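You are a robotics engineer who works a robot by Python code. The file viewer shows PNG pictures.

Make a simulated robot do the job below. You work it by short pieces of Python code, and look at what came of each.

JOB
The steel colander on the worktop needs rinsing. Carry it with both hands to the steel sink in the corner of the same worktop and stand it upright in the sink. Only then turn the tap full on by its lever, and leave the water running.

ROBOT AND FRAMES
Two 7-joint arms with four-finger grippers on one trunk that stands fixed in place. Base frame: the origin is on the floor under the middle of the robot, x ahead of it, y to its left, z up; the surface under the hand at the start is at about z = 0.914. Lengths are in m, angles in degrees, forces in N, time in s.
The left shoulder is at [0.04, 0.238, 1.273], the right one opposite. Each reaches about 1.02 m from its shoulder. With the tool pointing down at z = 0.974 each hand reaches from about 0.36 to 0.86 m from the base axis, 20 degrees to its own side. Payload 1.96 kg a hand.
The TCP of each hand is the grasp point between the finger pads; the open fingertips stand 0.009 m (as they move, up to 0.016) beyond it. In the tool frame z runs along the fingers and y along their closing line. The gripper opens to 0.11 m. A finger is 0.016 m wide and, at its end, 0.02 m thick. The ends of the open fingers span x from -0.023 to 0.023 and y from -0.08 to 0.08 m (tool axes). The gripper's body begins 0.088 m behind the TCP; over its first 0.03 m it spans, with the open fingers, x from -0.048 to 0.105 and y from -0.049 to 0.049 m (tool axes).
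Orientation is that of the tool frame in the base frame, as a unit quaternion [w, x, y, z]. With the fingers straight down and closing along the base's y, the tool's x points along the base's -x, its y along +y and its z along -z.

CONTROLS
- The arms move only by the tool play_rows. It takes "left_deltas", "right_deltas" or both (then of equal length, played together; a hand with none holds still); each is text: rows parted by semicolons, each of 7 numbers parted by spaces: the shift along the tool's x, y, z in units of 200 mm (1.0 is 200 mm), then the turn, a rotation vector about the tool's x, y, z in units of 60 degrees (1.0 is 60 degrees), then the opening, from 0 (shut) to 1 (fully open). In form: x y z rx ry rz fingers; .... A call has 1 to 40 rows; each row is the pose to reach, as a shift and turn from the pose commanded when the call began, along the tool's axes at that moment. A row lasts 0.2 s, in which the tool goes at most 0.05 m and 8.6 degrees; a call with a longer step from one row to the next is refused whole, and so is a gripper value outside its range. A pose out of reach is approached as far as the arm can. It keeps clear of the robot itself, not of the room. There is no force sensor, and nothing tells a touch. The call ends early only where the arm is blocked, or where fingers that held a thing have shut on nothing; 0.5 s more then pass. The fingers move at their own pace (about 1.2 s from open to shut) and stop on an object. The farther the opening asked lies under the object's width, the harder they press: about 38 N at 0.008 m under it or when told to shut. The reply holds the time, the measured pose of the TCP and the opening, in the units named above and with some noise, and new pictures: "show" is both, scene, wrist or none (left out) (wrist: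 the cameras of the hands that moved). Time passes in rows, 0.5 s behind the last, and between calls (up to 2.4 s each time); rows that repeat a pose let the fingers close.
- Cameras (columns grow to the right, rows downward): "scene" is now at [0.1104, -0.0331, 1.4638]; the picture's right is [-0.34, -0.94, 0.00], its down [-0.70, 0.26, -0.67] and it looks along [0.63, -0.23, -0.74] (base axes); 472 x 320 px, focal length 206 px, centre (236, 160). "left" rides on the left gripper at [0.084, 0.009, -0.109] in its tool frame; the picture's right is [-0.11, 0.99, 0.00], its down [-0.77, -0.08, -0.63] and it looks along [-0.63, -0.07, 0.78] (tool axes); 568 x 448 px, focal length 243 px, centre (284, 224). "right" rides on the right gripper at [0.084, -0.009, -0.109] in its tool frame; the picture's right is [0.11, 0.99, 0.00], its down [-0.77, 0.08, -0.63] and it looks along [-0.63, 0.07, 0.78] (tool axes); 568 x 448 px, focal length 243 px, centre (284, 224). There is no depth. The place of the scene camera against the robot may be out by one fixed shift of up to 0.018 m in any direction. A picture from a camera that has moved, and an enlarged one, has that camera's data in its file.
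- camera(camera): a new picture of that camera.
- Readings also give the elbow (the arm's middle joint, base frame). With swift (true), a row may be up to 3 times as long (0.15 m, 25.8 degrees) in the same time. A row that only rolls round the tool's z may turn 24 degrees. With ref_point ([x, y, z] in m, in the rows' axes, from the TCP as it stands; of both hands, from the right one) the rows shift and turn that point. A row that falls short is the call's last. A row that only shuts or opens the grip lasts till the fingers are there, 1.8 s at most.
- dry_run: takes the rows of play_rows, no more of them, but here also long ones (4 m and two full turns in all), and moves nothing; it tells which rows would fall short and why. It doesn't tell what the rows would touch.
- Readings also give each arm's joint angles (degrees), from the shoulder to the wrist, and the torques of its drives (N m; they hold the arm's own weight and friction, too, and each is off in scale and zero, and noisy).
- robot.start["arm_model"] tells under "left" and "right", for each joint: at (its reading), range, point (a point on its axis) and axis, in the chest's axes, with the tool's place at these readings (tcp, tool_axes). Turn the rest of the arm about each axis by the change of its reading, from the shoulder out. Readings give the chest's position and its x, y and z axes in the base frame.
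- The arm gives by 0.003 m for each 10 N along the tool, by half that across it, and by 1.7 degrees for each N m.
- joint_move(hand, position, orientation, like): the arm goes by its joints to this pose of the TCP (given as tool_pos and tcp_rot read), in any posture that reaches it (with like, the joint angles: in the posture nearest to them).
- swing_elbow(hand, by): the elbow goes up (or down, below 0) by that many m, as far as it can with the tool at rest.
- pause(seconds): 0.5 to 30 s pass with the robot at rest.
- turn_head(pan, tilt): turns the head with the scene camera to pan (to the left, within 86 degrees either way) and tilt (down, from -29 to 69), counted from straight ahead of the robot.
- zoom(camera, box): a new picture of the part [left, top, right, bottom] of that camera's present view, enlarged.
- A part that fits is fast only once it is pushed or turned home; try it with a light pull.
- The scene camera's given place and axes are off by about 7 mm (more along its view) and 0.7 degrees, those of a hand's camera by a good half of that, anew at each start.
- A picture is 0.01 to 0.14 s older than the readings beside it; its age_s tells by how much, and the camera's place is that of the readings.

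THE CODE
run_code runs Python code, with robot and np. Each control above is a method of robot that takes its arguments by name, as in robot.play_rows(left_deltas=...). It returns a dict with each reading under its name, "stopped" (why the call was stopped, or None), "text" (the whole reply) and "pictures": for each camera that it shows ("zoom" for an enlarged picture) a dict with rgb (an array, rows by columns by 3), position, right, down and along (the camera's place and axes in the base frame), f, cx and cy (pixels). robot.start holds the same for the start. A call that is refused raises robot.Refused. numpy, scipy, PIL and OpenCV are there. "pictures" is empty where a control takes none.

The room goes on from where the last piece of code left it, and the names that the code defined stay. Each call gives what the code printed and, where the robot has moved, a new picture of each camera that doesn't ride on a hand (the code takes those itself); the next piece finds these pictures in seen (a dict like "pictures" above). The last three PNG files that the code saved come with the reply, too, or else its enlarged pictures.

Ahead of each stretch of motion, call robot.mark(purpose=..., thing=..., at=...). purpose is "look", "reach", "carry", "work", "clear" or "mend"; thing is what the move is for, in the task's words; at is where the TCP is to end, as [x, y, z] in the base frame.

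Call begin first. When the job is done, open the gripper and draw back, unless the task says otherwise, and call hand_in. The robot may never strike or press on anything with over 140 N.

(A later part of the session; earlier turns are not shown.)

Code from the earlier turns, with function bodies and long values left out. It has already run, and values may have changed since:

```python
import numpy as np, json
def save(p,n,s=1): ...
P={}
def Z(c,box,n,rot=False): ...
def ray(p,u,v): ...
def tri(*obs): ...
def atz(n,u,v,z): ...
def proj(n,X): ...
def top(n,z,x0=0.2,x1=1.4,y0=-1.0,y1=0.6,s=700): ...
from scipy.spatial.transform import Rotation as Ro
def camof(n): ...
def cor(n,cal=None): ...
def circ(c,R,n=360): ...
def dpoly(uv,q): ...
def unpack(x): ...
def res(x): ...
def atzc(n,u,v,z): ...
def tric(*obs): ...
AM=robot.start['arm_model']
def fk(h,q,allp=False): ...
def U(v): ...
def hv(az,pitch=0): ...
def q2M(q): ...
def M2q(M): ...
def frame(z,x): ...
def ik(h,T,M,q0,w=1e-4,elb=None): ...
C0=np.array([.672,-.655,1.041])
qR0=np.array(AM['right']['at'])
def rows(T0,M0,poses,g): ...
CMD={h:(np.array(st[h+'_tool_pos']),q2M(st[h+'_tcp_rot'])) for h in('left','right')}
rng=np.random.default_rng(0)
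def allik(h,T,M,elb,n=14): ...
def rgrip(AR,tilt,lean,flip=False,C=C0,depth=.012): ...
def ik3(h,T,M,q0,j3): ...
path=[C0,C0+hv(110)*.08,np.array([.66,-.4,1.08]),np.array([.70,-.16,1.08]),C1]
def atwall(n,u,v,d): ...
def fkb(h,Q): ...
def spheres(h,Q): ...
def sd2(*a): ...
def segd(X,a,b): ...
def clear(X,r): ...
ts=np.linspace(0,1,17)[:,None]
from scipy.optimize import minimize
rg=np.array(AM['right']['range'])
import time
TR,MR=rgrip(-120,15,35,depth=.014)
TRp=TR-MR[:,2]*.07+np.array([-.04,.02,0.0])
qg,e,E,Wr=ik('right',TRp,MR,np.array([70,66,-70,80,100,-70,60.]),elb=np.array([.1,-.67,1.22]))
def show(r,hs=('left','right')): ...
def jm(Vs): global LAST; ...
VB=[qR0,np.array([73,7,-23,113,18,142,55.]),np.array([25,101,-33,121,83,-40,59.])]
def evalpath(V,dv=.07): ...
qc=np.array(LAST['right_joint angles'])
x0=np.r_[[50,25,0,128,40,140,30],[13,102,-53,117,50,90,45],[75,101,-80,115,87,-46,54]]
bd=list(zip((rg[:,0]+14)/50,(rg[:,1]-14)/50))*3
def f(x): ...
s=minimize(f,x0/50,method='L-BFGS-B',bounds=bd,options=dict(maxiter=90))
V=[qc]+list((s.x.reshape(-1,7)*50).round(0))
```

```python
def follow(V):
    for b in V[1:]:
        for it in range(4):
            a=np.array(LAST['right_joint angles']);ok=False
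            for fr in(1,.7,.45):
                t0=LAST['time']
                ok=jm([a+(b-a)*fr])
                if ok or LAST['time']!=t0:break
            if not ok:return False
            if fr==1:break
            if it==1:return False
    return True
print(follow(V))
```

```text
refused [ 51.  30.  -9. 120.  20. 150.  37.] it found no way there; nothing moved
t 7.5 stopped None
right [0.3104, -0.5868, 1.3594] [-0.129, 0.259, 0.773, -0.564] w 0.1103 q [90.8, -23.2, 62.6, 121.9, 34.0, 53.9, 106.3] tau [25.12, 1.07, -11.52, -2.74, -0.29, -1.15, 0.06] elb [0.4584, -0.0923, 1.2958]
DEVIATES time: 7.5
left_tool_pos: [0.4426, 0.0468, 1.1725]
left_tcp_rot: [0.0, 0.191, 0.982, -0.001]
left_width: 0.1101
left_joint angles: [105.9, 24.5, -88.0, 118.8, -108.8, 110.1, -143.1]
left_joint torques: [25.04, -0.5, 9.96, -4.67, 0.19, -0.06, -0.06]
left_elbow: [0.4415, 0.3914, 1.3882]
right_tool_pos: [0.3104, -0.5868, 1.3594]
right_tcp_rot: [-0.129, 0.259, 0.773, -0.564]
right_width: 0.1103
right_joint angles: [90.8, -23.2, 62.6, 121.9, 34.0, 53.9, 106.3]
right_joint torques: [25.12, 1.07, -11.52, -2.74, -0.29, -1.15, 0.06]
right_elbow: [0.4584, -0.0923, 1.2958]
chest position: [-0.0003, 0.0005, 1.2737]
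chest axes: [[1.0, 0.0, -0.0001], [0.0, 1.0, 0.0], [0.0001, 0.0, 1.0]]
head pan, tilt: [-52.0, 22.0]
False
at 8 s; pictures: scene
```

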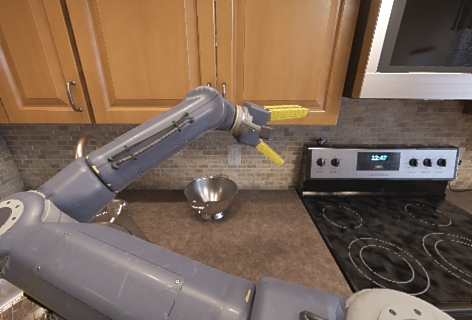

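```python
Z('scene',[172,165,250,228],'s3_col')
qc=np.array(LAST['right_joint angles'])
def evalpath(V,dv=.15):
    L=0;pen=0;info=[]
    for i,(a,b) in enumerate(zip(V[:-1],V[1:])):
        Q=a+(b-a)*ts;X,r,T=spheres('right',Q);c=clear(X,r)
        dev=segd(T,T[0],T[-1]+1e-6);lo=min(T[0,2],T[-1,2]);sink=lo-T[:,2];es=lo-X[:,1,2]
        l=np.linalg.norm(np.diff(T,axis=0),axis=1).sum();L+=l+.003*np.linalg.norm(b-a)
        c['larm']=c['larm'][3:]
        if i<len(V)-2: pen+=sum((np.maximum(.06-v,0)**2).sum() for v in c.values())+(np.maximum(dev-dv,0)**2).sum()+(np.maximum(sink-.02,0)**2).sum()+(np.maximum(es+.01,0)**2).sum()
        info.append((float(round(l,2)),float(dev.max().round(3)),float(sink.max().round(3)),float(es.max().round(3)),{k:float(v.min().round(3)) for k,v in c.items()}))
    return L,pen,info
def f(x):
    L,p,_=evalpath([qc]+list(x.reshape(-1,7)*50)+[qg]);return L+1000*p
sol=[]
for nv in(1,2):
  for tr in range(5):
    x0=np.concatenate([np.array(v)+rng.normal(0,20,7) for v in [[75,0,40,110,40,0,80],[50,90,-60,110,90,-45,60]][-nv:]])
    bd=list(zip((rg[:,0]+12)/50,(rg[:,1]-12)/50))*nv;bd[-2]=(-3,-35/50);bd[-5]=(-2.5,-40/50)
    s=minimize(f,x0/50,method='L-BFGS-B',bounds=bd,options=dict(maxiter=90));V=[qc]+list((s.x.reshape(-1,7)*50).round(0));sol.append((s.fun,V))
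    print(nv,round(s.fun,2))
    for v,i in zip(V[1:],evalpath(V+[qg])[2]):print('  ',v,fk('right',v)[0].round(2),fk('right',v)[1][:,2].round(2),i)
```

```text
s3_col (320, 472, 3) 1043.9 363.0 -25.4
1 11.17
   [158.  59. -49.  76. 124. -44. -60.] [ 0.06 -0.45  2.03] [0.21 0.54 0.81] (1.06, 0.154, 0.0, 0.066, {'cup': 0.084, 'mic': 0.075, 'wall': 0.449, 'top': 0.315, 'top2': 0.3, 'col': 0.316, 'tap': 0.298, 'larm': 0.093, 'body': 0.082})
1 192.08
   [-23. 135. -40. 117. 152. -35.  47.] [ 0.28 -0.6   1.  ] [-0.14  0.1  -0.99] (1.41, 0.329, 0.008, -0.062, {'cup': 0.03, 'mic': 0.033, 'wall': 0.39, 'top': 0.028, 'top2': 0.064, 'col': 0.074, 'tap': 0.246, 'larm': 0.204, 'body': 0.082})
1 10.86
   [158.  69. -40. 132.  41. -79.  75.] [-0.11 -0.41  1.84] [-0.12 -0.08  0.99] (1.0, 0.149, 0.0, 0.066, {'cup': 0.094, 'mic': 0.059, 'wall': 0.459, 'top': 0.315, 'top2': 0.3, 'col': 0.316, 'tap': 0.295, 'larm': 0.108, 'body': 0.082})
1 168.32
   [-22.  16. -40. 132.  -7. -35. 160.] [0.34 0.01 0.87] [ 0.79  0.56 -0.25] (1.21, 0.316, 0.0, 0.032, {'cup': 0.094, 'mic': 0.144, 'wall': 0.459, 'top': 0.027, 'top2': 0.008, 'col': 0.284, 'tap': 0.225, 'larm': 0.028, 'body': -0.02})
1 10.77
   [158.  69. -43.  96. 104. -42.  72.] [-0.03 -0.45  1.95] [0.16 0.46 0.87] (1.03, 0.149, 0.0, 0.066, {'cup': 0.087, 'mic': 0.058, 'wall': 0.452, 'top': 0.315, 'top2': 0.3, 'col': 0.316, 'tap': 0.295, 'larm': 0.108, 'body': 0.082})
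2 11.17
   [158.  62. -46. 116.  47. -32.  88.] [-0.08 -0.29  1.91] [-0.14  0.47  0.87] (1.03, 0.15, 0.0, 0.066, {'cup': 0.094, 'mic': 0.068, 'wall': 0.459, 'top': 0.315, 'top2': 0.3, 'col': 0.316, 'tap': 0.297, 'larm': 0.098, 'body': 0.082})
   [ 150.   59. -104.  132.   97.  -70.   69.] [ 0.5  -0.21  1.49] [ 0.88  0.32 -0.35] (0.8, 0.15, 0.0, -0.005, {'cup': 0.13, 'mic': 0.06, 'wall': 0.495, 'top': 0.4, 'top2': 0.494, 'col': 0.497, 'tap': 0.319, 'larm': 0.107, 'body': 0.174})
2 11.11
   [158.  54. -32. 103. 107. -98.  95.] [ 0.04 -0.35  1.91] [0.64 0.39 0.66] (1.07, 0.151, 0.0, 0.066, {'cup': 0.085, 'mic': 0.065, 'wall': 0.45, 'top': 0.315, 'top2': 0.3, 'col': 0.316, 'tap': 0.299, 'larm': 0.087, 'body': 0.082})
   [ 112.   63.  -74.  108.  134. -110.   84.] [ 0.56 -0.35  1.36] [ 0.49  0.22 -0.84] (0.83, 0.148, 0.0, -0.011, {'cup': 0.062, 'mic': 0.06, 'wall': 0.427, 'top': 0.335, 'top2': 0.392, 'col': 0.311, 'tap': 0.248, 'larm': 0.242, 'body': 0.216})
2 11.1
   [158.  57. -33. 105. 105. -91. 100.] [ 0.03 -0.36  1.9 ] [0.59 0.41 0.7 ] (1.06, 0.151, 0.0, 0.066, {'cup': 0.086, 'mic': 0.063, 'wall': 0.451, 'top': 0.315, 'top2': 0.3, 'col': 0.316, 'tap': 0.298, 'larm': 0.091, 'body': 0.082})
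   [ 126.   60.  -85.  117.  120. -115.   86.] [ 0.56 -0.36  1.41] [ 0.7  -0.09 -0.7 ] (0.79, 0.135, 0.0, -0.012, {'cup': 0.063, 'mic': 0.06, 'wall': 0.428, 'top': 0.363, 'top2': 0.449, 'col': 0.386, 'tap': 0.256, 'larm': 0.241, 'body': 0.223})
2 11.1
   [158.  58. -37. 107.  90. -71.  84.] [-0.   -0.34  1.93] [0.38 0.41 0.83] (1.06, 0.149, 0.0, 0.066, {'cup': 0.092, 'mic': 0.071, 'wall': 0.457, 'top': 0.315, 'top2': 0.3, 'col': 0.316, 'tap': 0.298, 'larm': 0.092, 'body': 0.082})
   [129.  60. -91. 122. 103. -95.  75.] [ 0.58 -0.31  1.42] [ 0.84  0.03 -0.55] (0.85, 0.148, 0.0, -0.009, {'cup': 0.081, 'mic': 0.058, 'wall': 0.446, 'top': 0.367, 'top2': 0.454, 'col': 0.41, 'tap': 0.245, 'larm': 0.205, 'body': 0.224})
2 3.55
   [ 92.  26.  69. 132.  31.  55. 100.] [-0.08 -0.59  1.28] [-0.88  0.06 -0.46] (0.42, 0.052, 0.0, -0.012, {'cup': 0.083, 'mic': 0.071, 'wall': 0.441, 'top': 0.282, 'top2': 0.3, 'col': 0.249, 'tap': 0.27, 'larm': 0.055, 'body': 0.082})
   [129.  59. -40. 130.  -8. -71.  83.] [ 0.05 -0.37  1.87] [-0.31 -0.1   0.95] (0.77, 0.152, 0.0, -0.016, {'cup': 0.068, 'mic': 0.058, 'wall': 0.433, 'top': 0.282, 'top2': 0.305, 'col': 0.249, 'tap': 0.378, 'larm': 0.322, 'body': 0.179})
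at 8 s; pictures: s3_col.png
```

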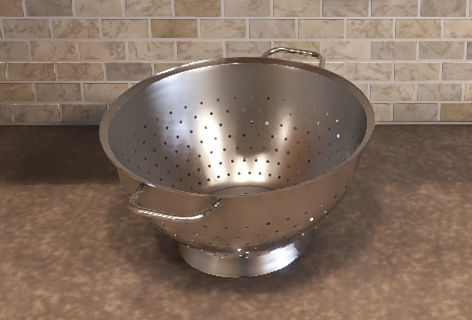

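```python
def f(x):
    Vv=[qc]+list(x.reshape(-1,7)*50)+[qg]
    L,p,_=evalpath(Vv,.165);return L+1000*p+30*max(0,fkb('right',Vv[1][None])[0][0,2]-1.25)**2
sol=[];t0=time.time()
for tr in range(14):
    x0=np.concatenate([np.array(v)+rng.normal(0,sg,7) for v,sg in [([30,80,-50,115,70,90,60],30),([76,102,-82,114,80,-43,58],3)]])
    bd=list(zip((rg[:,0]+10)/50,(rg[:,1]-10)/50))*2;bd[-2]=(-3,-40/50);bd[2]=(-2.5,-20/50)
    s=minimize(f,x0/50,method='L-BFGS-B',bounds=bd,options=dict(maxiter=70));V=[qc]+list((s.x.reshape(-1,7)*50).round(0));sol.append((s.fun,V))
sol.sort(key=lambda s:s[0]);print(time.time()-t0)
for fun,V in sol[:5]:
    print(round(fun,2))
    for v,i in zip(V[1:],evalpath(V+[qg])[2]):print('  ',v,fk('right',v)[0].round(2),fk('right',v)[1][:,2].round(2),fk('right',v,True)[2][3].round(2),i)
```

```text
46.462289571762085
3.3
   [ 21.  94. -77. 134.  75. 154.  13.] [ 0.33 -0.67  1.09] [ 0.56 -0.8   0.23] [ 0.05 -0.68  1.27] (0.89, 0.172, 0.0, -0.003, {'cup': 0.052, 'mic': 0.105, 'wall': 0.365, 'top': 0.053, 'top2': 0.12, 'col': 0.083, 'tap': 0.269, 'larm': 0.142, 'body': 0.082})
   [ 85. 110. -89. 114. 110. -40.  63.] [ 0.44 -0.64  1.12] [ 0.77  0.15 -0.62] [-0.08 -0.67  1.28] (0.38, 0.127, 0.0, -0.185, {'cup': 0.057, 'mic': 0.126, 'wall': 0.324, 'top': 0.053, 'top2': 0.12, 'col': 0.058, 'tap': 0.403, 'larm': 0.415, 'body': 0.254})
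3.31
   [ 21.  94. -77. 134.  74. 154.  13.] [ 0.33 -0.67  1.09] [ 0.57 -0.79  0.24] [ 0.05 -0.68  1.27] (0.88, 0.17, 0.0, -0.0, {'cup': 0.054, 'mic': 0.105, 'wall': 0.366, 'top': 0.053, 'top2': 0.121, 'col': 0.085, 'tap': 0.269, 'larm': 0.142, 'body': 0.082})
   [ 71. 109. -77. 117.  96. -40.  59.] [ 0.45 -0.64  1.13] [ 0.75  0.04 -0.66] [-0.07 -0.67  1.32] (0.44, 0.151, 0.0, -0.183, {'cup': 0.058, 'mic': 0.121, 'wall': 0.308, 'top': 0.053, 'top2': 0.121, 'col': 0.062, 'tap': 0.374, 'larm': 0.394, 'body': 0.254})
3.32
   [ 21.  94. -77. 134.  75. 154.  13.] [ 0.33 -0.67  1.09] [ 0.56 -0.8   0.23] [ 0.05 -0.68  1.27] (0.89, 0.172, 0.0, -0.003, {'cup': 0.052, 'mic': 0.105, 'wall': 0.365, 'top': 0.053, 'top2': 0.12, 'col': 0.083, 'tap': 0.269, 'larm': 0.142, 'body': 0.082})
   [ 77. 109. -83. 116.  92. -40.  63.] [ 0.45 -0.66  1.12] [ 0.76 -0.   -0.65] [-0.07 -0.67  1.3 ] (0.45, 0.166, 0.0, -0.185, {'cup': 0.062, 'mic': 0.125, 'wall': 0.3, 'top': 0.053, 'top2': 0.12, 'col': 0.056, 'tap': 0.38, 'larm': 0.396, 'body': 0.254})
3.32
   [ 21.  93. -77. 134.  74. 154.  12.] [ 0.34 -0.66  1.09] [ 0.57 -0.79  0.23] [ 0.05 -0.68  1.27] (0.88, 0.174, 0.0, -0.005, {'cup': 0.055, 'mic': 0.106, 'wall': 0.368, 'top': 0.049, 'top2': 0.114, 'col': 0.08, 'tap': 0.269, 'larm': 0.141, 'body': 0.082})
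   [ 71. 111. -78. 117.  96. -40.  57.] [ 0.43 -0.66  1.12] [ 0.74  0.01 -0.67] [-0.08 -0.66  1.32] (0.44, 0.165, 0.0, -0.182, {'cup': 0.061, 'mic': 0.123, 'wall': 0.308, 'top': 0.049, 'top2': 0.114, 'col': 0.064, 'tap': 0.383, 'larm': 0.396, 'body': 0.252})
3.33
   [ 20.  94. -77. 134.  75. 154.  15.] [ 0.33 -0.67  1.08] [ 0.56 -0.8   0.22] [ 0.05 -0.68  1.27] (0.89, 0.173, 0.0, -0.005, {'cup': 0.052, 'mic': 0.105, 'wall': 0.367, 'top': 0.05, 'top2': 0.118, 'col': 0.081, 'tap': 0.269, 'larm': 0.142, 'body': 0.082})
   [ 70. 112. -77. 117. 101. -40.  66.] [ 0.42 -0.65  1.12] [ 0.73  0.04 -0.68] [-0.09 -0.66  1.33] (0.42, 0.151, 0.0, -0.19, {'cup': 0.06, 'mic': 0.121, 'wall': 0.328, 'top': 0.05, 'top2': 0.118, 'col': 0.066, 'tap': 0.394, 'larm': 0.404, 'body': 0.251})
at 8 s; pictures: none, as the robot has not moved
```

```python
T,M=CMD['right'];q=qc.copy()
for j3 in range(60,-50,-6):
    q,e,m=ik3('right',T,M,q,j3);print(q.round(0),round(e,4),round(m),fk('right',q,True)[2][3].round(3))
    if e>.01:break
```

```text
[ 89. -22.  60. 122.  36.  56. 103.] 0.0 1 [ 0.461 -0.098  1.281]
[ 84. -19.  54. 122.  39.  62.  96.] 0.0 4 [ 0.466 -0.117  1.249]
[ 80. -16.  48. 122.  42.  70.  89.] 0.0 7 [ 0.469 -0.141  1.218]
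[ 75. -12.  42. 122.  43.  78.  83.] 0.0 11 [ 0.47  -0.17   1.187]
[ 71.  -7.  36. 122.  43.  87.  76.] 0.0 16 [ 0.467 -0.205  1.158]
[ 68.  -1.  30. 122.  42.  97.  69.] 0.0 22 [ 0.46  -0.246  1.131]
[ 64.   5.  24. 122.  40. 109.  61.] 0.0 22 [ 0.449 -0.293  1.11 ]
[ 62.  12.  18. 122.  36. 123.  51.] 0.0 22 [ 0.433 -0.344  1.097]
[ 59.  20.  12. 122.  28. 139.  39.] 0.0 22 [ 0.413 -0.396  1.091]
[ 58.  28.   6. 122.  10. 163.  17.] 0.0 1 [ 0.389 -0.447  1.096]
[ 57.  31.   0. 123.  -7. 180.   0.] 0.2519 -16 [ 0.374 -0.468  1.093]
at 8 s; pictures: none, as the robot has not moved
```

```python
qb=np.array([61.5,13,17,122,35,125,49.5])
def f(x):
    Vv=[qb]+list(x.reshape(-1,7)*50)+[qg]
    L,p,_=evalpath(Vv,.16);return L+1000*p
sol=[];t0=time.time()
for tr in range(14):
    x0=np.array([25,101,-33,121,83,[-40,40][tr%2],59])+rng.normal(0,20,7)
    bd=list(zip((rg[:,0]+10)/50,(rg[:,1]-10)/50));bd[-2]=(-3,[-25,150][tr%2]/50);bd[2]=(-2.5,-15/50)
    s=minimize(f,x0/50,method='L-BFGS-B',bounds=bd,options=dict(maxiter=70));V=[qb]+list((s.x.reshape(-1,7)*50).round(0));sol.append((s.fun,V))
sol.sort(key=lambda s:s[0]);print(time.time()-t0)
for fun,V in sol[:12]:
    for v,i in zip(V[1:],evalpath(V+[qg])[2]):print(round(fun,2),v,fk('right',v)[0].round(2),fk('right',v)[1][:,2].round(2),fk('right',v,True)[2][3].round(2),i)
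```

```text
7.533064126968384
2.82 [ -3. 105. -68. 134.  83.  94.  87.] [ 0.37 -0.56  1.05] [ 0.99 -0.12 -0.04] [ 0.06 -0.67  1.36] (0.62, 0.172, 0.0, 0.002, {'cup': 0.055, 'mic': 0.08, 'wall': 0.403, 'top': 0.049, 'top2': 0.086, 'col': 0.13, 'tap': 0.323, 'larm': 0.278, 'body': 0.164})
2.82 [ -3. 105. -68. 134.  83.  94.  87.] [ 0.37 -0.56  1.05] [ 0.99 -0.12 -0.04] [ 0.06 -0.67  1.36] (0.62, 0.172, 0.0, 0.002, {'cup': 0.055, 'mic': 0.08, 'wall': 0.403, 'top': 0.049, 'top2': 0.086, 'col': 0.13, 'tap': 0.323, 'larm': 0.278, 'body': 0.164})
2.82 [ -3. 105. -68. 134.  83.  94.  87.] [ 0.37 -0.56  1.05] [ 0.99 -0.12 -0.04] [ 0.06 -0.67  1.36] (0.62, 0.172, 0.0, 0.002, {'cup': 0.055, 'mic': 0.08, 'wall': 0.403, 'top': 0.049, 'top2': 0.086, 'col': 0.13, 'tap': 0.323, 'larm': 0.278, 'body': 0.164})
2.82 [ -3. 105. -68. 134.  83.  94.  87.] [ 0.37 -0.56  1.05] [ 0.99 -0.12 -0.04] [ 0.06 -0.67  1.36] (0.62, 0.172, 0.0, 0.002, {'cup': 0.055, 'mic': 0.08, 'wall': 0.403, 'top': 0.049, 'top2': 0.086, 'col': 0.13, 'tap': 0.323, 'larm': 0.278, 'body': 0.164})
3.34 [ -9. 112. -67. 134.  82.  89.   1.] [ 0.35 -0.56  1.05] [ 0.99 -0.03 -0.15] [ 0.07 -0.66  1.41] (0.63, 0.173, 0.0, 0.006, {'cup': 0.058, 'mic': 0.059, 'wall': 0.411, 'top': 0.048, 'top2': 0.086, 'col': 0.084, 'tap': 0.323, 'larm': 0.288, 'body': 0.164})
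40.13 [ -8.  87. -15. 129. 127. -25. 111.] [ 0.43 -0.31  1.02] [ 0.44  0.75 -0.49] [ 0.07 -0.68  1.24] (0.89, 0.253, 0.0, 0.003, {'cup': 0.058, 'mic': 0.134, 'wall': 0.423, 'top': 0.026, 'top2': 0.079, 'col': 0.154, 'tap': 0.25, 'larm': 0.232, 'body': 0.164})
40.13 [ -8.  87. -15. 129. 127. -25. 111.] [ 0.43 -0.31  1.02] [ 0.44  0.75 -0.49] [ 0.07 -0.68  1.24] (0.89, 0.253, 0.0, 0.003, {'cup': 0.058, 'mic': 0.134, 'wall': 0.423, 'top': 0.026, 'top2': 0.079, 'col': 0.154, 'tap': 0.25, 'larm': 0.232, 'body': 0.164})
40.13 [ -8.  87. -15. 129. 127. -25. 111.] [ 0.43 -0.31  1.02] [ 0.44  0.75 -0.49] [ 0.07 -0.68  1.24] (0.89, 0.253, 0.0, 0.003, {'cup': 0.058, 'mic': 0.134, 'wall': 0.423, 'top': 0.026, 'top2': 0.079, 'col': 0.154, 'tap': 0.25, 'larm': 0.232, 'body': 0.164})
40.13 [ -8.  87. -15. 129. 127. -25. 111.] [ 0.43 -0.31  1.02] [ 0.44  0.75 -0.49] [ 0.07 -0.68  1.24] (0.89, 0.253, 0.0, 0.003, {'cup': 0.058, 'mic': 0.134, 'wall': 0.423, 'top': 0.026, 'top2': 0.079, 'col': 0.154, 'tap': 0.25, 'larm': 0.232, 'body': 0.164})
190.99 [160.  70. -58. 105. 111. -43.  55.] [ 0.09 -0.35  1.9 ] [0.37 0.61 0.7 ] [ 0.08 -0.64  1.45] (0.85, 0.097, 0.0, 0.264, {'cup': 0.074, 'mic': 0.048, 'wall': 0.439, 'top': 0.102, 'top2': 0.104, 'col': 0.173, 'tap': 0.322, 'larm': 0.276, 'body': 0.164})
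190.99 [160.  70. -58. 105. 111. -43.  55.] [ 0.09 -0.35  1.9 ] [0.37 0.61 0.7 ] [ 0.08 -0.64  1.45] (0.85, 0.097, 0.0, 0.264, {'cup': 0.074, 'mic': 0.048, 'wall': 0.439, 'top': 0.102, 'top2': 0.104, 'col': 0.173, 'tap': 0.322, 'larm': 0.276, 'body': 0.164})
357.45 [ 95. 137. -15. 126. 112. -29.  55.] [ 0.06 -0.48  1.72] [0.79 0.01 0.61] [-0.28 -0.55  1.28] (0.76, 0.122, 0.0, 0.264, {'cup': 0.091, 'mic': 0.09, 'wall': 0.418, 'top': 0.102, 'top2': 0.104, 'col': 0.147, 'tap': 0.323, 'larm': 0.33, 'body': 0.164})
at 8 s; pictures: none, as the robot has not moved
```

```python
robot.mark(purpose='reach',thing='steel colander',at=[float(v) for v in TR.round(3)])
r=robot.swing_elbow(hand='right',by=-0.205);show(r,['right']);LAST=r;print(r['text'][:200])
qc=np.array(r['right_joint angles'])
V=[qc,np.array([2,113,-54,110,40,106,57.]),np.array([77,104,-82,116,80,-42,55.]),qg]
ps=[fk('right',a+(b-a)*t) for a,b in zip(V[:-1],V[1:]) for t in np.linspace(0,1,11)[1:]]
print(robot.dry_run(right_deltas=rows(*CMD['right'],ps+[(TR+c-C0,MR) for c in path],1))['text'])
```

```text
t 9.6 stopped None
right [0.3104, -0.587, 1.3594] [-0.13, 0.258, 0.773, -0.565] w 0.1103 q [60.7, 14.8, 16.1, 122.0, 33.7, 127.0, 48.1] tau [24.78, 5.43, -2.78, -0.04, 0.1, -0.95, 0.16] elb [0.4262, -0.3587, 1.0919]
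time: 9.6
left_tool_pos: [0.4425, 0.0468, 1.1726]
left_tcp_rot: [0.0, 0.191, 0.982, -0.001]
left_width: 0.1101
left_joint angles: [105.9, 24.5, -88.0, 118.8, -108.8, 110.1, -143.1]
left_joint torques:
right hand would fall short: row 34 (row 34: the arm would meet the robot's body; short by 0.14 m and 0.0 degrees; another posture of the arm reaches the last pose)
at 10 s; pictures: scene
```

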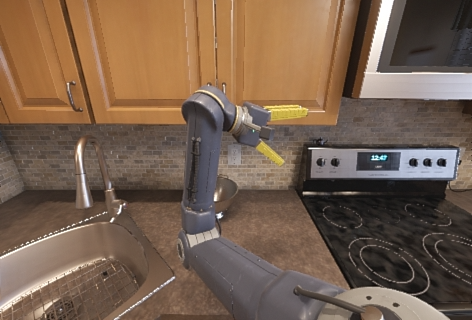

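```python
def jac(h,q):
    Q=np.tile(q,(8,1));Q[1:]+=np.eye(7)*.01
    T,M,p=fkb(h,Q);J=np.zeros((6,7))
    J[:3]=((T[1:]-T[0])/np.radians(.01)).T
    J[3:]=(Ro.from_matrix(M[1:]@M[0].T).as_rotvec()/np.radians(.01)).T
    return T[0],M[0],J,p[3][0]
def sim(h,q,poses,sub=6,k=0,qref=None):
    rg=np.array(AM[h]['range']);q=np.array(q,float);out=[];T0,M0=fk(h,q)
    for T1,M1 in poses:
        rv=Ro.from_matrix(M1@M0.T).as_rotvec();n=max(sub,int(np.linalg.norm(T1-T0)/.008),int(np.linalg.norm(rv)/.03))
        for t in np.linspace(0,1,n+1)[1:]:
            Tt=T0+(T1-T0)*t;Mt=Ro.from_rotvec(rv*t).as_matrix()@M0
            for it in range(2):
                T,M,J,E=jac(h,q);e=np.r_[Tt-T,Ro.from_matrix(Mt@M.T).as_rotvec()];free=np.ones(7)
                for _ in range(3):
                    Jf=J*free;dq=np.degrees(Jf.T@np.linalg.solve(Jf@Jf.T+1e-5*np.eye(6),e))
                    bad=((q+dq)<rg[:,0])|((q+dq)>rg[:,1])
                    if not (bad&(free>0)).any():break
                    free[bad]=0
                q=q+np.clip(dq,-8,8)
        out.append(q.copy());T0,M0=T1,M1
    return np.array(out)
Q=sim('right',qc,ps+[(TR+c-C0,MR) for c in path]);print(np.c_[Q.round(0),fkb('right',Q)[2][3].round(2)][list(range(1,30,3))+[30,31,32,33,34]].tolist())
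for k in (4,7,10,13,16,20):
    print(k,robot.dry_run(right_deltas=rows(*CMD['right'],ps[:k]+[(TRp,MR)]+[(TR+c-C0,MR) for c in path],1))['text'])
```

```text
[[49.0, 32.0, 4.0, 120.0, 37.0, 118.0, 54.0, 0.35, -0.47, 1.05], [28.0, 57.0, -9.0, 116.0, 40.0, 104.0, 62.0, 0.18, -0.6, 1.07], [-35.0, 82.0, 19.0, 112.0, 40.0, 93.0, 67.0, 0.04, -0.68, 1.21], [-66.0, 68.0, 57.0, 111.0, 19.0, 48.0, 102.0, -0.08, -0.66, 1.2], [-66.0, 69.0, 61.0, 112.0, -2.0, 22.0, 118.0, -0.07, -0.66, 1.21], [-66.0, 72.0, 62.0, 105.0, -66.0, 21.0, 168.0, -0.05, -0.67, 1.22], [-66.0, 72.0, 74.0, 97.0, -100.0, 55.0, 168.0, -0.05, -0.67, 1.22], [-66.0, 78.0, 72.0, 87.0, -99.0, 58.0, 168.0, -0.01, -0.68, 1.24], [-66.0, 85.0, 69.0, 76.0, -96.0, 59.0, 168.0, 0.04, -0.68, 1.26], [-43.0, 96.0, 40.0, 64.0, -81.0, 58.0, 168.0, 0.11, -0.68, 1.31], [-43.0, 96.0, 40.0, 64.0, -88.0, 62.0, 168.0, 0.11, -0.68, 1.31], [-43.0, 96.0, 40.0, 65.0, -88.0, 63.0, 168.0, 0.11, -0.68, 1.31], [-43.0, 96.0, 40.0, 69.0, -88.0, 63.0, 168.0, 0.11, -0.68, 1.31], [-43.0, 104.0, 44.0, 69.0, -88.0, 72.0, 168.0, 0.15, -0.66, 1.35], [-43.0, 104.0, 44.0, 69.0, -88.0, 72.0, 168.0, 0.15, -0.66, 1.35]]
4 right hand would fall short: row 9 (row 9: the arm would meet the robot's body; short by 0.134 m and 0.0 degrees; another posture of the arm reaches the last pose)
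7 right hand would fall short: row 12 (row 12: the arm would meet the robot's body; short by 0.11 m and 0.0 degrees; another posture of the arm reaches the last pose)
10 every row is in reach
13 right hand would fall short: row 18 (row 18: the arm would meet the robot's body; short by 0.145 m and 0.0 degrees; another posture of the arm reaches the last pose)
16 right hand would fall short: row 21 (row 21: the arm would meet the robot's body; short by 0.145 m and 0.0 degrees; another posture of the arm reaches the last pose)
20 right hand would fall short: row 25 (row 25: the arm would meet the robot's body; short by 0.144 m and 0.0 degrees; another posture of the arm reaches the last pose)
at 10 s; pictures: scene
```

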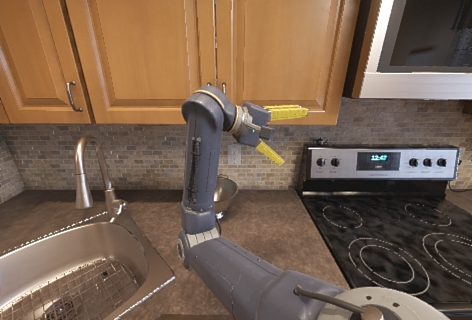

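```python
def elb_bottom(T,M):
    S=np.array([.04,-.238,1.2735]);W=T-M[:,2]*.228;d=np.linalg.norm(W-S);u=(W-S)/d
    a=(.4437**2-.345**2+d*d)/(2*d);r=np.sqrt(max(.4437**2-a*a,0));dn=U(np.array([0,0,-1.])+u*u[2])
    return W,S+u*a+dn*r
for i,(T,M) in enumerate(ps[:20]):
    W,E=elb_bottom(T,M);print(i+1,T.round(2),M[:,2].round(2),W.round(2),E.round(2),np.degrees(Ro.from_matrix(M@(ps[i-1][1] if i else CMD['right'][1]).T).magnitude()).round())
```

```text
1 [ 0.3  -0.59  1.39] [-0.61 -0.79 -0.07] [ 0.44 -0.41  1.41] [ 0.4  -0.39  1.07] 17.0
2 [ 0.3  -0.58  1.42] [-0.66 -0.73  0.21] [ 0.45 -0.42  1.38] [ 0.39 -0.39  1.04] 17.0
3 [ 0.32 -0.57  1.44] [-0.64 -0.61  0.47] [ 0.46 -0.43  1.34] [ 0.36 -0.39  1.01] 17.0
4 [ 0.34 -0.55  1.45] [-0.54 -0.45  0.71] [ 0.46 -0.45  1.29] [ 0.33 -0.39  0.98] 17.0
5 [ 0.37 -0.54  1.44] [-0.38 -0.26  0.89] [ 0.46 -0.48  1.24] [ 0.3  -0.39  0.95] 18.0
6 [ 0.4  -0.52  1.42] [-0.16 -0.07  0.98] [ 0.44 -0.51  1.19] [ 0.26 -0.39  0.92] 18.0
7 [ 0.42 -0.52  1.38] [0.08 0.13 0.99] [ 0.4  -0.55  1.16] [ 0.23 -0.4   0.9 ] 18.0
8 [ 0.44 -0.53  1.34] [0.33 0.29 0.9 ] [ 0.36 -0.59  1.13] [ 0.19 -0.41  0.89] 18.0
9 [ 0.44 -0.54  1.29] [0.55 0.42 0.72] [ 0.31 -0.64  1.13] [ 0.17 -0.43  0.89] 18.0
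10 [ 0.43 -0.57  1.26] [0.73 0.5  0.48] [ 0.26 -0.68  1.15] [ 0.15 -0.46  0.91] 18.0
11 [ 0.44 -0.57  1.24] [0.78 0.51 0.37] [ 0.26 -0.68  1.16] [ 0.15 -0.47  0.91] 11.0
12 [ 0.46 -0.57  1.23] [0.83 0.49 0.26] [ 0.27 -0.68  1.17] [ 0.16 -0.47  0.91] 10.0
13 [ 0.47 -0.57  1.21] [0.88 0.44 0.15] [ 0.27 -0.67  1.18] [ 0.16 -0.47  0.92] 10.0
14 [ 0.48 -0.58  1.19] [0.92 0.38 0.04] [ 0.27 -0.67  1.19] [ 0.17 -0.48  0.92] 10.0
15 [ 0.49 -0.6   1.18] [ 0.95  0.31 -0.08] [ 0.28 -0.67  1.2 ] [ 0.17 -0.48  0.93] 9.0
16 [ 0.5  -0.61  1.16] [ 0.95  0.23 -0.2 ] [ 0.28 -0.66  1.21] [ 0.18 -0.48  0.93] 9.0
17 [ 0.5  -0.62  1.15] [ 0.94  0.16 -0.31] [ 0.29 -0.66  1.22] [ 0.19 -0.49  0.94] 9.0
18 [ 0.5  -0.63  1.14] [ 0.9   0.08 -0.43] [ 0.3  -0.65  1.23] [ 0.2  -0.49  0.94] 9.0
19 [ 0.5  -0.64  1.13] [ 0.85  0.01 -0.53] [ 0.3  -0.64  1.25] [ 0.21 -0.49  0.95] 9.0
20 [ 0.49 -0.65  1.12] [ 0.78 -0.05 -0.62] [ 0.31 -0.64  1.26] [ 0.22 -0.5   0.96] 9.0
at 10 s; pictures: none, as the robot has not moved
```

```python
def evalpath(V,dv=.12):
    L=0;pen=0;info=[]
    for i,(a,b) in enumerate(zip(V[:-1],V[1:])):
        Q=a+(b-a)*ts;X,r,T=spheres('right',Q);c=clear(X,r)
        dev=segd(T,T[0],T[-1]+1e-6);lo=min(T[0,2],T[-1,2]);sink=lo-T[:,2];es=1.09-X[:,1,2];ws=min(X[0,3,2],X[-1,3,2])-X[:,3,2]
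        l=np.linalg.norm(np.diff(T,axis=0),axis=1).sum();L+=l+.003*np.linalg.norm(b-a)
        if i<len(V)-2: pen+=sum((np.maximum(.06-v,0)**2).sum() for v in c.values())+(np.maximum(dev-dv,0)**2).sum()+(np.maximum(sink-.02,0)**2).sum()+4*(np.maximum(es,0)**2).sum()+(np.maximum(ws-.02,0)**2).sum()+max(0,T[-1,2]-X[-1,1,2])**2
        info.append((float(round(l,2)),float(dev.max().round(3)),float(sink.max().round(3)),float(es.max().round(3)),{k:float(v.min().round(3)) for k,v in c.items()}))
    return L,pen,info
def f(x):
    L,p,_=evalpath([qc]+list(x.reshape(-1,7)*50)+[qg]);return L+1000*p
for tr in range(3):
    x0=np.r_[[25,102,-60,120,50,100,45],[75,101,-80,115,87,-46,54]]+rng.normal(0,8,14);bd=list(zip((rg[:,0]+14)/50,(rg[:,1]-14)/50))*2;bd[-2]=(-3,-42/50)
    s=minimize(f,x0/50,method='L-BFGS-B',bounds=bd,options=dict(maxiter=90));V=[qc]+list((s.x.reshape(-1,7)*50).round(0))
    for v,i in zip(V[1:],evalpath(V+[qg])[2]):print(round(s.fun,2),v,fk('right',v)[0].round(2),fk('right',v)[1][:,2].round(2),fk('right',v,True)[2][3].round(2),i)
```

```text
1.83 [ 34. 112. -65. 120.  37. 114.  66.] [ 0.35 -0.54  1.39] [0.41 0.4  0.82] [-0.03 -0.66  1.4 ] (0.35, 0.121, 0.0, 0.001, {'cup': 0.068, 'mic': 0.112, 'wall': 0.415, 'top': 0.094, 'top2': 0.101, 'col': 0.141, 'tap': 0.332, 'larm': 0.255, 'body': 0.167})
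1.83 [ 77. 102. -84. 113.  74. -42.  58.] [ 0.5  -0.67  1.1 ] [ 0.77 -0.12 -0.62] [-0.02 -0.68  1.29] (0.41, 0.086, 0.0, -0.2, {'cup': 0.059, 'mic': 0.118, 'wall': 0.241, 'top': 0.144, 'top2': 0.144, 'col': 0.059, 'tap': 0.392, 'larm': 0.445, 'body': 0.249})
1.83 [ 34. 112. -65. 122.  40. 113.  63.] [ 0.36 -0.54  1.39] [0.43 0.36 0.83] [-0.03 -0.66  1.4 ] (0.35, 0.122, 0.0, 0.001, {'cup': 0.073, 'mic': 0.112, 'wall': 0.425, 'top': 0.094, 'top2': 0.101, 'col': 0.141, 'tap': 0.332, 'larm': 0.255, 'body': 0.167})
1.83 [ 78. 102. -85. 113.  74. -42.  58.] [ 0.5  -0.67  1.1 ] [ 0.77 -0.12 -0.62] [-0.02 -0.68  1.29] (0.41, 0.087, 0.0, -0.199, {'cup': 0.06, 'mic': 0.122, 'wall': 0.241, 'top': 0.142, 'top2': 0.142, 'col': 0.057, 'tap': 0.39, 'larm': 0.44, 'body': 0.249})
1.83 [ 34. 112. -65. 120.  37. 114.  66.] [ 0.35 -0.54  1.39] [0.41 0.4  0.82] [-0.03 -0.66  1.4 ] (0.35, 0.121, 0.0, 0.001, {'cup': 0.068, 'mic': 0.112, 'wall': 0.415, 'top': 0.094, 'top2': 0.101, 'col': 0.141, 'tap': 0.332, 'larm': 0.255, 'body': 0.167})
1.83 [ 76. 102. -84. 113.  73. -42.  58.] [ 0.5  -0.67  1.1 ] [ 0.76 -0.13 -0.63] [-0.02 -0.68  1.29] (0.41, 0.088, 0.0, -0.201, {'cup': 0.061, 'mic': 0.118, 'wall': 0.241, 'top': 0.138, 'top2': 0.138, 'col': 0.055, 'tap': 0.393, 'larm': 0.444, 'body': 0.249})
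at 10 s; pictures: none, as the robot has not moved
```

```python
print(jm([np.array([34,112,-65,122,39,114,64.]),np.array([77,102,-84,113,74,-42,58.])]))
cam('right','r1');
```

```text
refused [ 34. 112. -65. 122.  39. 114.  64.] it found no way there; nothing moved
False
Traceback (most recent call last):
  File "code32", line 2, in <module>
    cam('right','r1');
    ^^^
NameError: name 'cam' is not defined
at 10 s; pictures: scene
```

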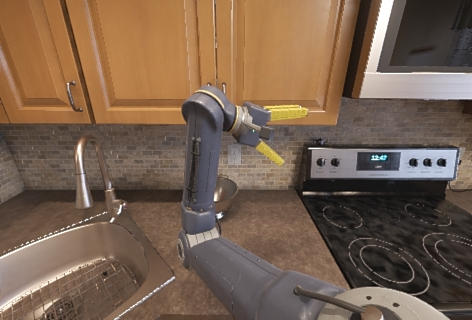

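```python
def cam(c,n,s=2):
    p=robot.camera(camera=c)['pictures'][c];P[n]=p;save(p,n+'.png',s);return p
def play(L=None,R=None,gl=None,gr=None,**kw):
    global LAST
    a={}
    if L is not None:a['left_deltas']=rows(*CMD['left'],L,gl)
    if R is not None:a['right_deltas']=rows(*CMD['right'],R,gr)
    r=robot.play_rows(**a,**kw);LAST=r
    for h,ps_ in(('left',L),('right',R)):
        if ps_ is None:continue
        Tm,Mm=np.array(r[h+'_tool_pos']),q2M(r[h+'_tcp_rot'])
        print(h,'err',(Tm-ps_[-1][0]).round(4),np.degrees(Ro.from_matrix(Mm@ps_[-1][1].T).as_rotvec()).round(1))
        CMD[h]=(Tm,Mm) if r['stopped'] else ps_[-1]
    show(r,[h for h,p in(('left',L),('right',R)) if p is not None]);return r
qv=np.array([34,112,-65,122,39,114,64.])
ps=[fk('right',qc+(qv-qc)*t) for t in np.linspace(0,1,21)[1:]]
n=0
for i,(T,M) in enumerate(ps):
    W,E=elb_bottom(T,M);a=np.degrees(Ro.from_matrix(M@(ps[i-1][1] if i else CMD['right'][1]).T).magnitude());print(i+1,T.round(2),M[:,2].round(2),W.round(2),E.round(2),a.round(1))
    if E[2]>1.035 and n==i:n=i+1
print(n,(qc+(qv-qc)*n/20).round(),robot.dry_run(right_deltas=rows(*CMD['right'],ps[:n],.6))['text'])
r=play(R=ps[:n],gr=.6)
```

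```text
1 [ 0.3  -0.59  1.39] [-0.54 -0.81 -0.22] [ 0.42 -0.4   1.43] [ 0.41 -0.4   1.09] 7.5
2 [ 0.29 -0.59  1.41] [-0.58 -0.81 -0.1 ] [ 0.43 -0.4   1.43] [ 0.41 -0.4   1.09] 7.3
3 [ 0.29 -0.58  1.43] [-0.62 -0.79  0.02] [ 0.43 -0.4   1.43] [ 0.41 -0.39  1.08] 7.3
4 [ 0.28 -0.57  1.45] [-0.64 -0.75  0.14] [ 0.43 -0.4   1.42] [ 0.41 -0.39  1.07] 7.4
5 [ 0.28 -0.56  1.47] [-0.66 -0.71  0.26] [ 0.43 -0.4   1.41] [ 0.4  -0.39  1.07] 7.4
6 [ 0.29 -0.55  1.48] [-0.66 -0.65  0.37] [ 0.44 -0.4   1.4 ] [ 0.4  -0.39  1.05] 7.4
7 [ 0.29 -0.54  1.49] [-0.65 -0.58  0.49] [ 0.44 -0.41  1.38] [ 0.39 -0.39  1.04] 7.5
8 [ 0.3  -0.53  1.5 ] [-0.63 -0.51  0.59] [ 0.44 -0.41  1.37] [ 0.38 -0.39  1.03] 7.5
9 [ 0.31 -0.52  1.5 ] [-0.59 -0.42  0.68] [ 0.44 -0.42  1.35] [ 0.37 -0.39  1.01] 7.5
10 [ 0.31 -0.51  1.5 ] [-0.54 -0.34  0.77] [ 0.44 -0.43  1.33] [ 0.35 -0.39  1.  ] 7.6
11 [ 0.32 -0.5   1.5 ] [-0.48 -0.24  0.84] [ 0.43 -0.45  1.31] [ 0.34 -0.39  0.98] 7.6
12 [ 0.33 -0.5   1.5 ] [-0.41 -0.15  0.9 ] [ 0.43 -0.46  1.29] [ 0.32 -0.4   0.97] 7.6
13 [ 0.34 -0.49  1.49] [-0.33 -0.06  0.94] [ 0.42 -0.48  1.27] [ 0.3  -0.4   0.96] 7.6
14 [ 0.35 -0.49  1.48] [-0.23  0.03  0.97] [ 0.4  -0.5   1.26] [ 0.28 -0.41  0.94] 7.6
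15 [ 0.36 -0.49  1.47] [-0.13  0.11  0.99] [ 0.39 -0.52  1.24] [ 0.26 -0.42  0.93] 7.6
16 [ 0.36 -0.5   1.45] [-0.03  0.18  0.98] [ 0.37 -0.54  1.23] [ 0.24 -0.42  0.93] 7.6
17 [ 0.37 -0.5   1.44] [0.08 0.24 0.97] [ 0.35 -0.56  1.22] [ 0.22 -0.43  0.92] 7.6
18 [ 0.36 -0.51  1.42] [0.2  0.3  0.93] [ 0.32 -0.58  1.21] [ 0.21 -0.44  0.92] 7.5
19 [ 0.36 -0.52  1.41] [0.31 0.34 0.89] [ 0.29 -0.6   1.21] [ 0.19 -0.45  0.91] 7.5
20 [ 0.35 -0.54  1.4 ] [0.41 0.37 0.83] [ 0.26 -0.62  1.21] [ 0.17 -0.46  0.91] 7.5
7 [ 51.  49. -12. 122.  36. 122.  54.] every row is in reach
right err [0.0011 0.0005 0.0009] [-0.1 -0.2 -0.1]
t 11.5 stopped None
right [0.2924, -0.54, 1.493] [0.247, -0.267, -0.432, 0.825] w 0.0663 q [50.4, 43.2, -6.8, 121.5, 38.8, 112.3, 61.2] tau [19.53, 11.65, 4.86, 0.56, 0.25, -0.83, 0.08] elb [0.311, -0.5384, 1.093]
at 11 s; pictures: scene
```

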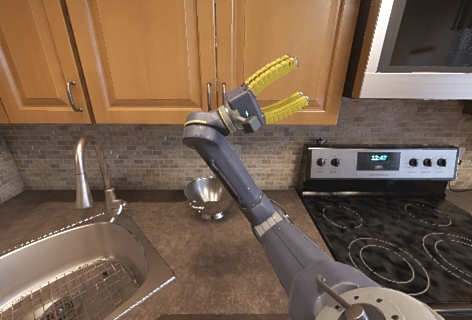

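```python
print(sim('right',qc,ps[:n])[-1].round(1))
qn=np.array(LAST['right_joint angles'])
Q=sim('right',qn,ps[n:]);print(*np.c_[Q.round(0),fkb('right',Q)[2][3].round(2)].tolist(),sep='\n')
def f(x):
    L,p,_=evalpath([qn]+list(x.reshape(-1,7)*50)+[qg],.5);return L+1000*p
x0=np.r_[[35,70,-30,122,45,100,60],[40,102,-60,120,60,60,55],[75,101,-80,115,87,-46,54]];bd=list(zip((rg[:,0]+12)/50,(rg[:,1]-12)/50))*3;bd[-2]=(-3,-42/50)
s=minimize(f,x0/50,method='L-BFGS-B',bounds=bd,options=dict(maxiter=90));V=[qn]+list((s.x.reshape(-1,7)*50).round(0))
for v,i in zip(V[1:],evalpath(V+[qg])[2]):print(round(s.fun,2),v,fk('right',v)[0].round(2),fk('right',v)[1][:,2].round(2),fk('right',v,True)[2][3].round(2),i)
ps2=[fk('right',a+(b-a)*t) for a,b in zip(V[:-1],V[1:]) for t in np.linspace(0,1,9)[1:]]
Q=sim('right',qn,ps2);print(*np.c_[Q.round(0),fkb('right',Q)[2][3].round(2)].tolist(),sep='\n')
```

```text
[ 50.1  43.4  -6.7 122.   39.  112.5  60.7]
[48.0, 47.0, -9.0, 122.0, 40.0, 110.0, 63.0, 0.29, -0.56, 1.09]
[45.0, 51.0, -11.0, 122.0, 40.0, 108.0, 64.0, 0.26, -0.58, 1.1]
[42.0, 56.0, -13.0, 122.0, 41.0, 106.0, 66.0, 0.24, -0.6, 1.11]
[39.0, 60.0, -15.0, 122.0, 41.0, 105.0, 67.0, 0.21, -0.62, 1.12]
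[34.0, 65.0, -15.0, 122.0, 41.0, 104.0, 69.0, 0.18, -0.63, 1.13]
[29.0, 70.0, -15.0, 122.0, 41.0, 103.0, 69.0, 0.15, -0.65, 1.15]
[22.0, 76.0, -14.0, 122.0, 41.0, 104.0, 69.0, 0.11, -0.66, 1.18]
[11.0, 83.0, -11.0, 122.0, 40.0, 109.0, 66.0, 0.08, -0.68, 1.22]
[4.0, 97.0, -18.0, 122.0, 34.0, 127.0, 53.0, 0.07, -0.68, 1.32]
[7.0, 104.0, -30.0, 122.0, 31.0, 133.0, 49.0, 0.06, -0.67, 1.37]
[9.0, 109.0, -39.0, 122.0, 30.0, 135.0, 48.0, 0.05, -0.66, 1.4]
[10.0, 114.0, -46.0, 122.0, 29.0, 136.0, 47.0, 0.04, -0.65, 1.43]
[10.0, 118.0, -53.0, 122.0, 29.0, 137.0, 47.0, 0.03, -0.64, 1.46]
1.46 [ 19.  98. -48. 116.  50.  92.  62.] [ 0.47 -0.51  1.31] [0.57 0.36 0.74] [ 0.05 -0.68  1.32] (0.31, 0.073, 0.0, -0.001, {'cup': 0.06, 'mic': 0.106, 'wall': 0.395, 'top': 0.096, 'top2': 0.152, 'col': 0.15, 'tap': 0.349, 'larm': 0.31, 'body': 0.218})
1.46 [ 30. 111. -60. 115.  57.  52.  59.] [ 0.48 -0.56  1.25] [0.89 0.43 0.15] [-0.01 -0.66  1.4 ] (0.09, 0.016, 0.0, -0.226, {'cup': 0.061, 'mic': 0.098, 'wall': 0.33, 'top': 0.16, 'top2': 0.192, 'col': 0.15, 'tap': 0.364, 'larm': 0.408, 'body': 0.25})
1.46 [ 72. 102. -79. 115.  75. -42.  56.] [ 0.5  -0.65  1.11] [ 0.77 -0.09 -0.63] [-0.02 -0.68  1.3 ] (0.18, 0.021, 0.0, -0.208, {'cup': 0.06, 'mic': 0.104, 'wall': 0.252, 'top': 0.15, 'top2': 0.15, 'col': 0.059, 'tap': 0.399, 'larm': 0.462, 'body': 0.25})
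[46.0, 49.0, -11.0, 121.0, 41.0, 108.0, 62.0, 0.27, -0.57, 1.09]
[42.0, 55.0, -15.0, 120.0, 42.0, 104.0, 63.0, 0.24, -0.6, 1.1]
[37.0, 61.0, -18.0, 119.0, 44.0, 100.0, 64.0, 0.2, -0.62, 1.11]
[31.0, 68.0, -21.0, 119.0, 45.0, 97.0, 65.0, 0.16, -0.64, 1.14]
[25.0, 75.0, -24.0, 118.0, 46.0, 94.0, 65.0, 0.12, -0.66, 1.17]
[17.0, 83.0, -26.0, 117.0, 47.0, 94.0, 64.0, 0.09, -0.68, 1.21]
[10.0, 92.0, -31.0, 117.0, 49.0, 95.0, 61.0, 0.07, -0.68, 1.27]
[6.0, 100.0, -38.0, 116.0, 50.0, 97.0, 59.0, 0.06, -0.68, 1.33]
[5.0, 103.0, -38.0, 116.0, 51.0, 94.0, 58.0, 0.06, -0.67, 1.35]
[4.0, 105.0, -39.0, 116.0, 52.0, 91.0, 56.0, 0.06, -0.67, 1.37]
[3.0, 108.0, -40.0, 116.0, 53.0, 88.0, 55.0, 0.06, -0.67, 1.39]
[3.0, 111.0, -41.0, 115.0, 54.0, 86.0, 53.0, 0.06, -0.66, 1.41]
[2.0, 113.0, -43.0, 115.0, 56.0, 83.0, 51.0, 0.06, -0.65, 1.43]
[1.0, 116.0, -44.0, 115.0, 58.0, 81.0, 49.0, 0.06, -0.65, 1.45]
[0.0, 118.0, -46.0, 115.0, 59.0, 78.0, 47.0, 0.06, -0.64, 1.46]
[-0.0, 121.0, -48.0, 115.0, 61.0, 76.0, 46.0, 0.06, -0.63, 1.48]
[-3.0, 123.0, -46.0, 115.0, 66.0, 71.0, 42.0, 0.08, -0.62, 1.49]
[-7.0, 124.0, -45.0, 115.0, 72.0, 65.0, 39.0, 0.09, -0.62, 1.5]
[-10.0, 127.0, -44.0, 115.0, 77.0, 61.0, 35.0, 0.11, -0.61, 1.51]
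[-14.0, 129.0, -43.0, 115.0, 83.0, 56.0, 32.0, 0.12, -0.6, 1.52]
[-17.0, 132.0, -43.0, 115.0, 89.0, 52.0, 28.0, 0.15, -0.58, 1.53]
[-21.0, 135.0, -42.0, 115.0, 95.0, 49.0, 25.0, 0.17, -0.56, 1.54]
[-25.0, 139.0, -43.0, 115.0, 100.0, 46.0, 23.0, 0.2, -0.54, 1.55]
[-28.0, 144.0, -44.0, 115.0, 104.0, 43.0, 21.0, 0.22, -0.52, 1.56]
at 11 s; pictures: none, as the robot has not moved
```

```python
from scipy.interpolate import CubicSpline
def sim1(h,q,Ts,Ms):
    rg=np.array(AM[h]['range']);q=np.array(q,float);out=[]
    for Tt,Mt in zip(Ts,Ms):
        for it in range(2):
            T,M,J,E=jac(h,q);e=np.r_[Tt-T,Ro.from_matrix(Mt@M.T).as_rotvec()]
            q=q+np.clip(np.degrees(J.T@np.linalg.solve(J@J.T+1e-5*np.eye(6),e)),-15,15)
        out.append(q.copy())
    return np.array(out)
def bez(Pn,n):
    t=np.linspace(0,1,n)[:,None];from math import comb
    k=len(Pn)-1;return sum(comb(k,i)*t**i*(1-t)**(k-i)*np.array(p) for i,p in enumerate(Pn))
qe=np.array([78,97,-82,104,88,-52,57.])
def trial(x,n=50):
    Qr=bez([qn]+list(x.reshape(-1,7))+[qe],n);T,M,_=fkb('right',Qr);Q=sim1('right',qn,T,M)
    X,r,_=spheres('right',Q);c=clear(X,r)
    m=np.minimum(Q-rg[:,0],rg[:,1]-Q)
    L=np.linalg.norm(np.diff(T,axis=0),axis=1).sum();A=Ro.from_matrix(M[1:]@M[:-1].transpose(0,2,1)).magnitude().sum()
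    pen=sum((np.maximum(np.minimum(.055,v[-1].min())-v,0)**2).sum() for v in c.values())
    cost=L+.15*A+500*pen+(np.maximum(15-m,0)**2).sum()*.001+.003*np.abs(Q[-1]-qe).sum()+.01*max(0,np.abs(np.diff(Q,axis=0)).max()-7)**2
    return cost,Q,T,M,c,L,A
x=np.array([[35,80,-30,125,20,90,70],[50,105,-65,130,5,20,90],[75,110,-80,125,40,-45,85.]]).ravel()
t0=time.time();bc=trial(x)[0];print(bc,time.time()-t0);sg=10
while time.time()-t0<50:
    y=x+rng.normal(0,sg,x.size)*(rng.random(x.size)<.35);c=trial(y)[0]
    if c<bc:x,bc=y,c;sg=min(sg*1.3,25)
    else:sg=max(sg*.95,3)
xb=x;cost,Q,T,M,c,L,A=trial(x);print(cost,L,np.degrees(A),{k:v.min().round(3) for k,v in c.items()})
print(*np.c_[Q.round(0),fkb('right',Q)[2][3].round(2),T.round(2)][::3].tolist(),Q[-1].round(),sep='\n')
```

```text
1.6741220758752504 0.07651162147521973
1.3151632487647185 0.6872042415665662 238.56846390198794 {'cup': np.float64(0.027), 'mic': np.float64(0.082), 'wall': np.float64(0.215), 'top': np.float64(0.096), 'top2': np.float64(0.128), 'col': np.float64(0.049), 'tap': np.float64(0.312), 'larm': np.float64(0.31), 'body': np.float64(0.218)}
[50.0, 43.0, -7.0, 121.0, 39.0, 112.0, 61.0, 0.31, -0.54, 1.09, 0.29, -0.54, 1.49]
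[47.0, 52.0, -18.0, 113.0, 34.0, 106.0, 70.0, 0.26, -0.58, 1.1, 0.36, -0.5, 1.5]
[44.0, 62.0, -27.0, 108.0, 29.0, 99.0, 78.0, 0.22, -0.62, 1.14, 0.41, -0.46, 1.48]
[43.0, 71.0, -34.0, 105.0, 24.0, 90.0, 85.0, 0.17, -0.65, 1.18, 0.44, -0.44, 1.45]
[42.0, 81.0, -38.0, 105.0, 19.0, 81.0, 90.0, 0.12, -0.67, 1.22, 0.47, -0.42, 1.41]
[39.0, 90.0, -41.0, 106.0, 17.0, 72.0, 92.0, 0.07, -0.68, 1.27, 0.48, -0.43, 1.38]
[37.0, 99.0, -45.0, 109.0, 18.0, 63.0, 89.0, 0.03, -0.68, 1.32, 0.48, -0.45, 1.34]
[36.0, 106.0, -49.0, 112.0, 23.0, 53.0, 84.0, -0.0, -0.67, 1.37, 0.48, -0.47, 1.31]
[39.0, 111.0, -55.0, 116.0, 30.0, 43.0, 77.0, -0.03, -0.66, 1.39, 0.48, -0.5, 1.29]
[44.0, 113.0, -60.0, 119.0, 38.0, 31.0, 69.0, -0.05, -0.66, 1.39, 0.47, -0.52, 1.27]
[53.0, 113.0, -67.0, 122.0, 48.0, 17.0, 61.0, -0.07, -0.66, 1.37, 0.47, -0.55, 1.25]
[70.0, 111.0, -78.0, 124.0, 58.0, -0.0, 54.0, -0.08, -0.66, 1.32, 0.48, -0.57, 1.23]
[85.0, 109.0, -89.0, 124.0, 55.0, -16.0, 60.0, -0.07, -0.67, 1.28, 0.48, -0.59, 1.2]
[86.0, 107.0, -90.0, 123.0, 55.0, -26.0, 65.0, -0.06, -0.67, 1.28, 0.49, -0.61, 1.17]
[82.0, 104.0, -88.0, 120.0, 61.0, -35.0, 65.0, -0.04, -0.68, 1.29, 0.5, -0.63, 1.14]
[79.0, 101.0, -85.0, 115.0, 71.0, -42.0, 62.0, -0.01, -0.68, 1.29, 0.51, -0.65, 1.11]
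[78.0, 98.0, -82.0, 107.0, 84.0, -50.0, 58.0, 0.01, -0.68, 1.28, 0.52, -0.68, 1.1]
[ 78.  97. -82. 104.  88. -52.  57.]
at 11 s; pictures: none, as the robot has not moved
```

```python
def resample(T,M,dl=.04,da=8.2,ease=False):
    T=np.array(T);M=np.array(M)
    s=np.r_[0,np.cumsum(np.maximum(np.linalg.norm(np.diff(T,axis=0),axis=1)/dl,np.degrees(Ro.from_matrix(M[1:]@M[:-1].transpose(0,2,1)).magnitude())/da))]
    from scipy.spatial.transform import Slerp
    n=int(np.ceil(s[-1]));u=np.linspace(0,s[-1],n+1)[1:];sl=Slerp(s,Ro.from_matrix(M))
    return [(np.array([np.interp(a,s,T[:,k]) for k in range(3)]),sl(a).as_matrix()) for a in u]
T,M,_=fkb('right',bez([qn]+list(xb.reshape(-1,7))+[qe],300));T[0],M[0]=CMD['right'];ps=resample(T,M);print(len(ps))
Q=sim('right',qn,ps+[(TRp,MR)]+[(TR+c-C0,MR) for c in path]);print(*np.c_[Q.round(0),fkb('right',Q)[2][3].round(2)][-7:].tolist(),sep='\n')
tx=robot.dry_run(right_deltas=rows(*CMD['right'],ps+[(TRp,MR)]+[(TR+c-C0,MR) for c in path],.5))['text'];print(tx)
if tx.startswith('every'):
    r=play(R=ps,gr=.5);cam('right','r1')
```

```text
30
[75.0, 97.0, -79.0, 104.0, 88.0, -51.0, 57.0, 0.02, -0.68, 1.29]
[75.0, 93.0, -77.0, 95.0, 97.0, -59.0, 57.0, 0.05, -0.68, 1.28]
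[73.0, 81.0, -79.0, 77.0, 98.0, -53.0, 47.0, 0.14, -0.67, 1.25]
[72.0, 85.0, -80.0, 94.0, 86.0, -55.0, 66.0, 0.11, -0.68, 1.26]
[77.0, 76.0, -79.0, 115.0, 79.0, -78.0, 102.0, 0.18, -0.66, 1.25]
[82.0, 48.0, -84.0, 118.0, 81.0, -104.0, 138.0, 0.36, -0.54, 1.23]
[67.0, 36.0, -86.0, 86.0, 57.0, -75.0, 119.0, 0.39, -0.47, 1.13]
right hand would fall short: row 35 (row 35: the arm would meet the robot's body; short by 0.158 m and 0.0 degrees; another posture of the arm reaches the last pose)
at 11 s; pictures: scene
```

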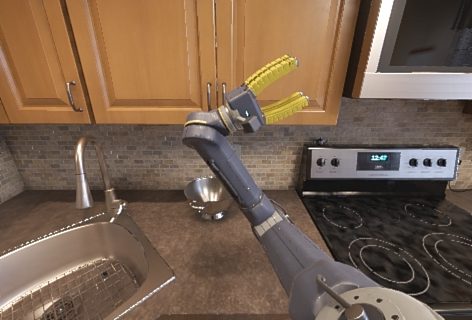

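```python
def dr(R=None,L=None):
    a={}
    if R is not None:a['right_deltas']=rows(*CMD['right'],R,.5)
    if L is not None:a['left_deltas']=rows(*CMD['left'],L,.5)
    try:return robot.dry_run(**a)['text']
    except robot.Refused as e:return 'REF '+str(e)
Te,Me=ps[-1]
def Rz(a):return Ro.from_euler('z',a,degrees=True).as_matrix()
for sg in(1,-1):print(sg,dr(ps+[(Te,Me@Rz(sg*a)) for a in range(30,300,30)]))
print(dr(ps+[(TR+np.array([.68,y,1.08])-C0,MR) for y in np.arange(-.5,-.1,.05)]))
T2,M2=rgrip(-120,15,20);print(dr(ps+[(T2+np.array([.68,y,1.08])-C0,M2) for y in np.arange(-.5,-.1,.05)]))
T2,M2=rgrip(-120,15,35,True)
for sg in(1,-1):print('flip',dr(ps+[(Te,Me@Rz(sg*90))]+[(T2+np.array([.68,y,1.08])-C0,M2) for y in np.arange(-.5,-.1,.05)]))
Rr=ps+[(TR+np.array([.68,y,1.08])-C0,MR) for y in np.arange(-.5,-.1,.05)]
print(dr(Rr,[(CMD['left'][0]+[0,.3,0],CMD['left'][1])]*len(Rr)))
```

```text
1 right hand would fall short: row 34, 35 (row 34: joint 7 at its end (1 is at the shoulder); short by 0.0 m and 4.0 degrees; another posture of the arm reaches the last pose)
-1 right hand would fall short: row 38, 39 (row 38: joint 3, 5, 7 at its end (1 is at the shoulder); short by 0.002 m and 262.0 degrees; another posture of the arm reaches the last pose)
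right hand would fall short: row 36 (row 36: the arm would meet the robot's body; short by 0.051 m and 0.0 degrees; another posture of the arm reaches the last pose)
right hand would fall short: row 36, 37, 38 (row 36: the arm would meet the robot's body; short by 0.022 m and 0.0 degrees; another posture of the arm reaches the last pose)
flip every row is in reach
flip every row is in reach
left hand would fall short: row 1, 2, 3, 4, 5, 6, 7, 8, 9, 10, 11, 12, 13, 14, 15, 16, 17, 18, 19, 20, 21, 22, 23, 24, 25, 26, 27, 28, 29, 30, 31, 32, 33, 34, 35, 36, 37, 38 (row 1: joint 7 at its end (1 is at the shoulder); short by 0.022 m and 0.0 degrees; another posture of the arm reaches the last pose)
right hand would fall short: row 36 (row 36: the arm would meet the robot's body; short by 0.051 m and 0.0 degrees; another posture of the arm reaches the last pose)
at 11 s; pictures: scene
```

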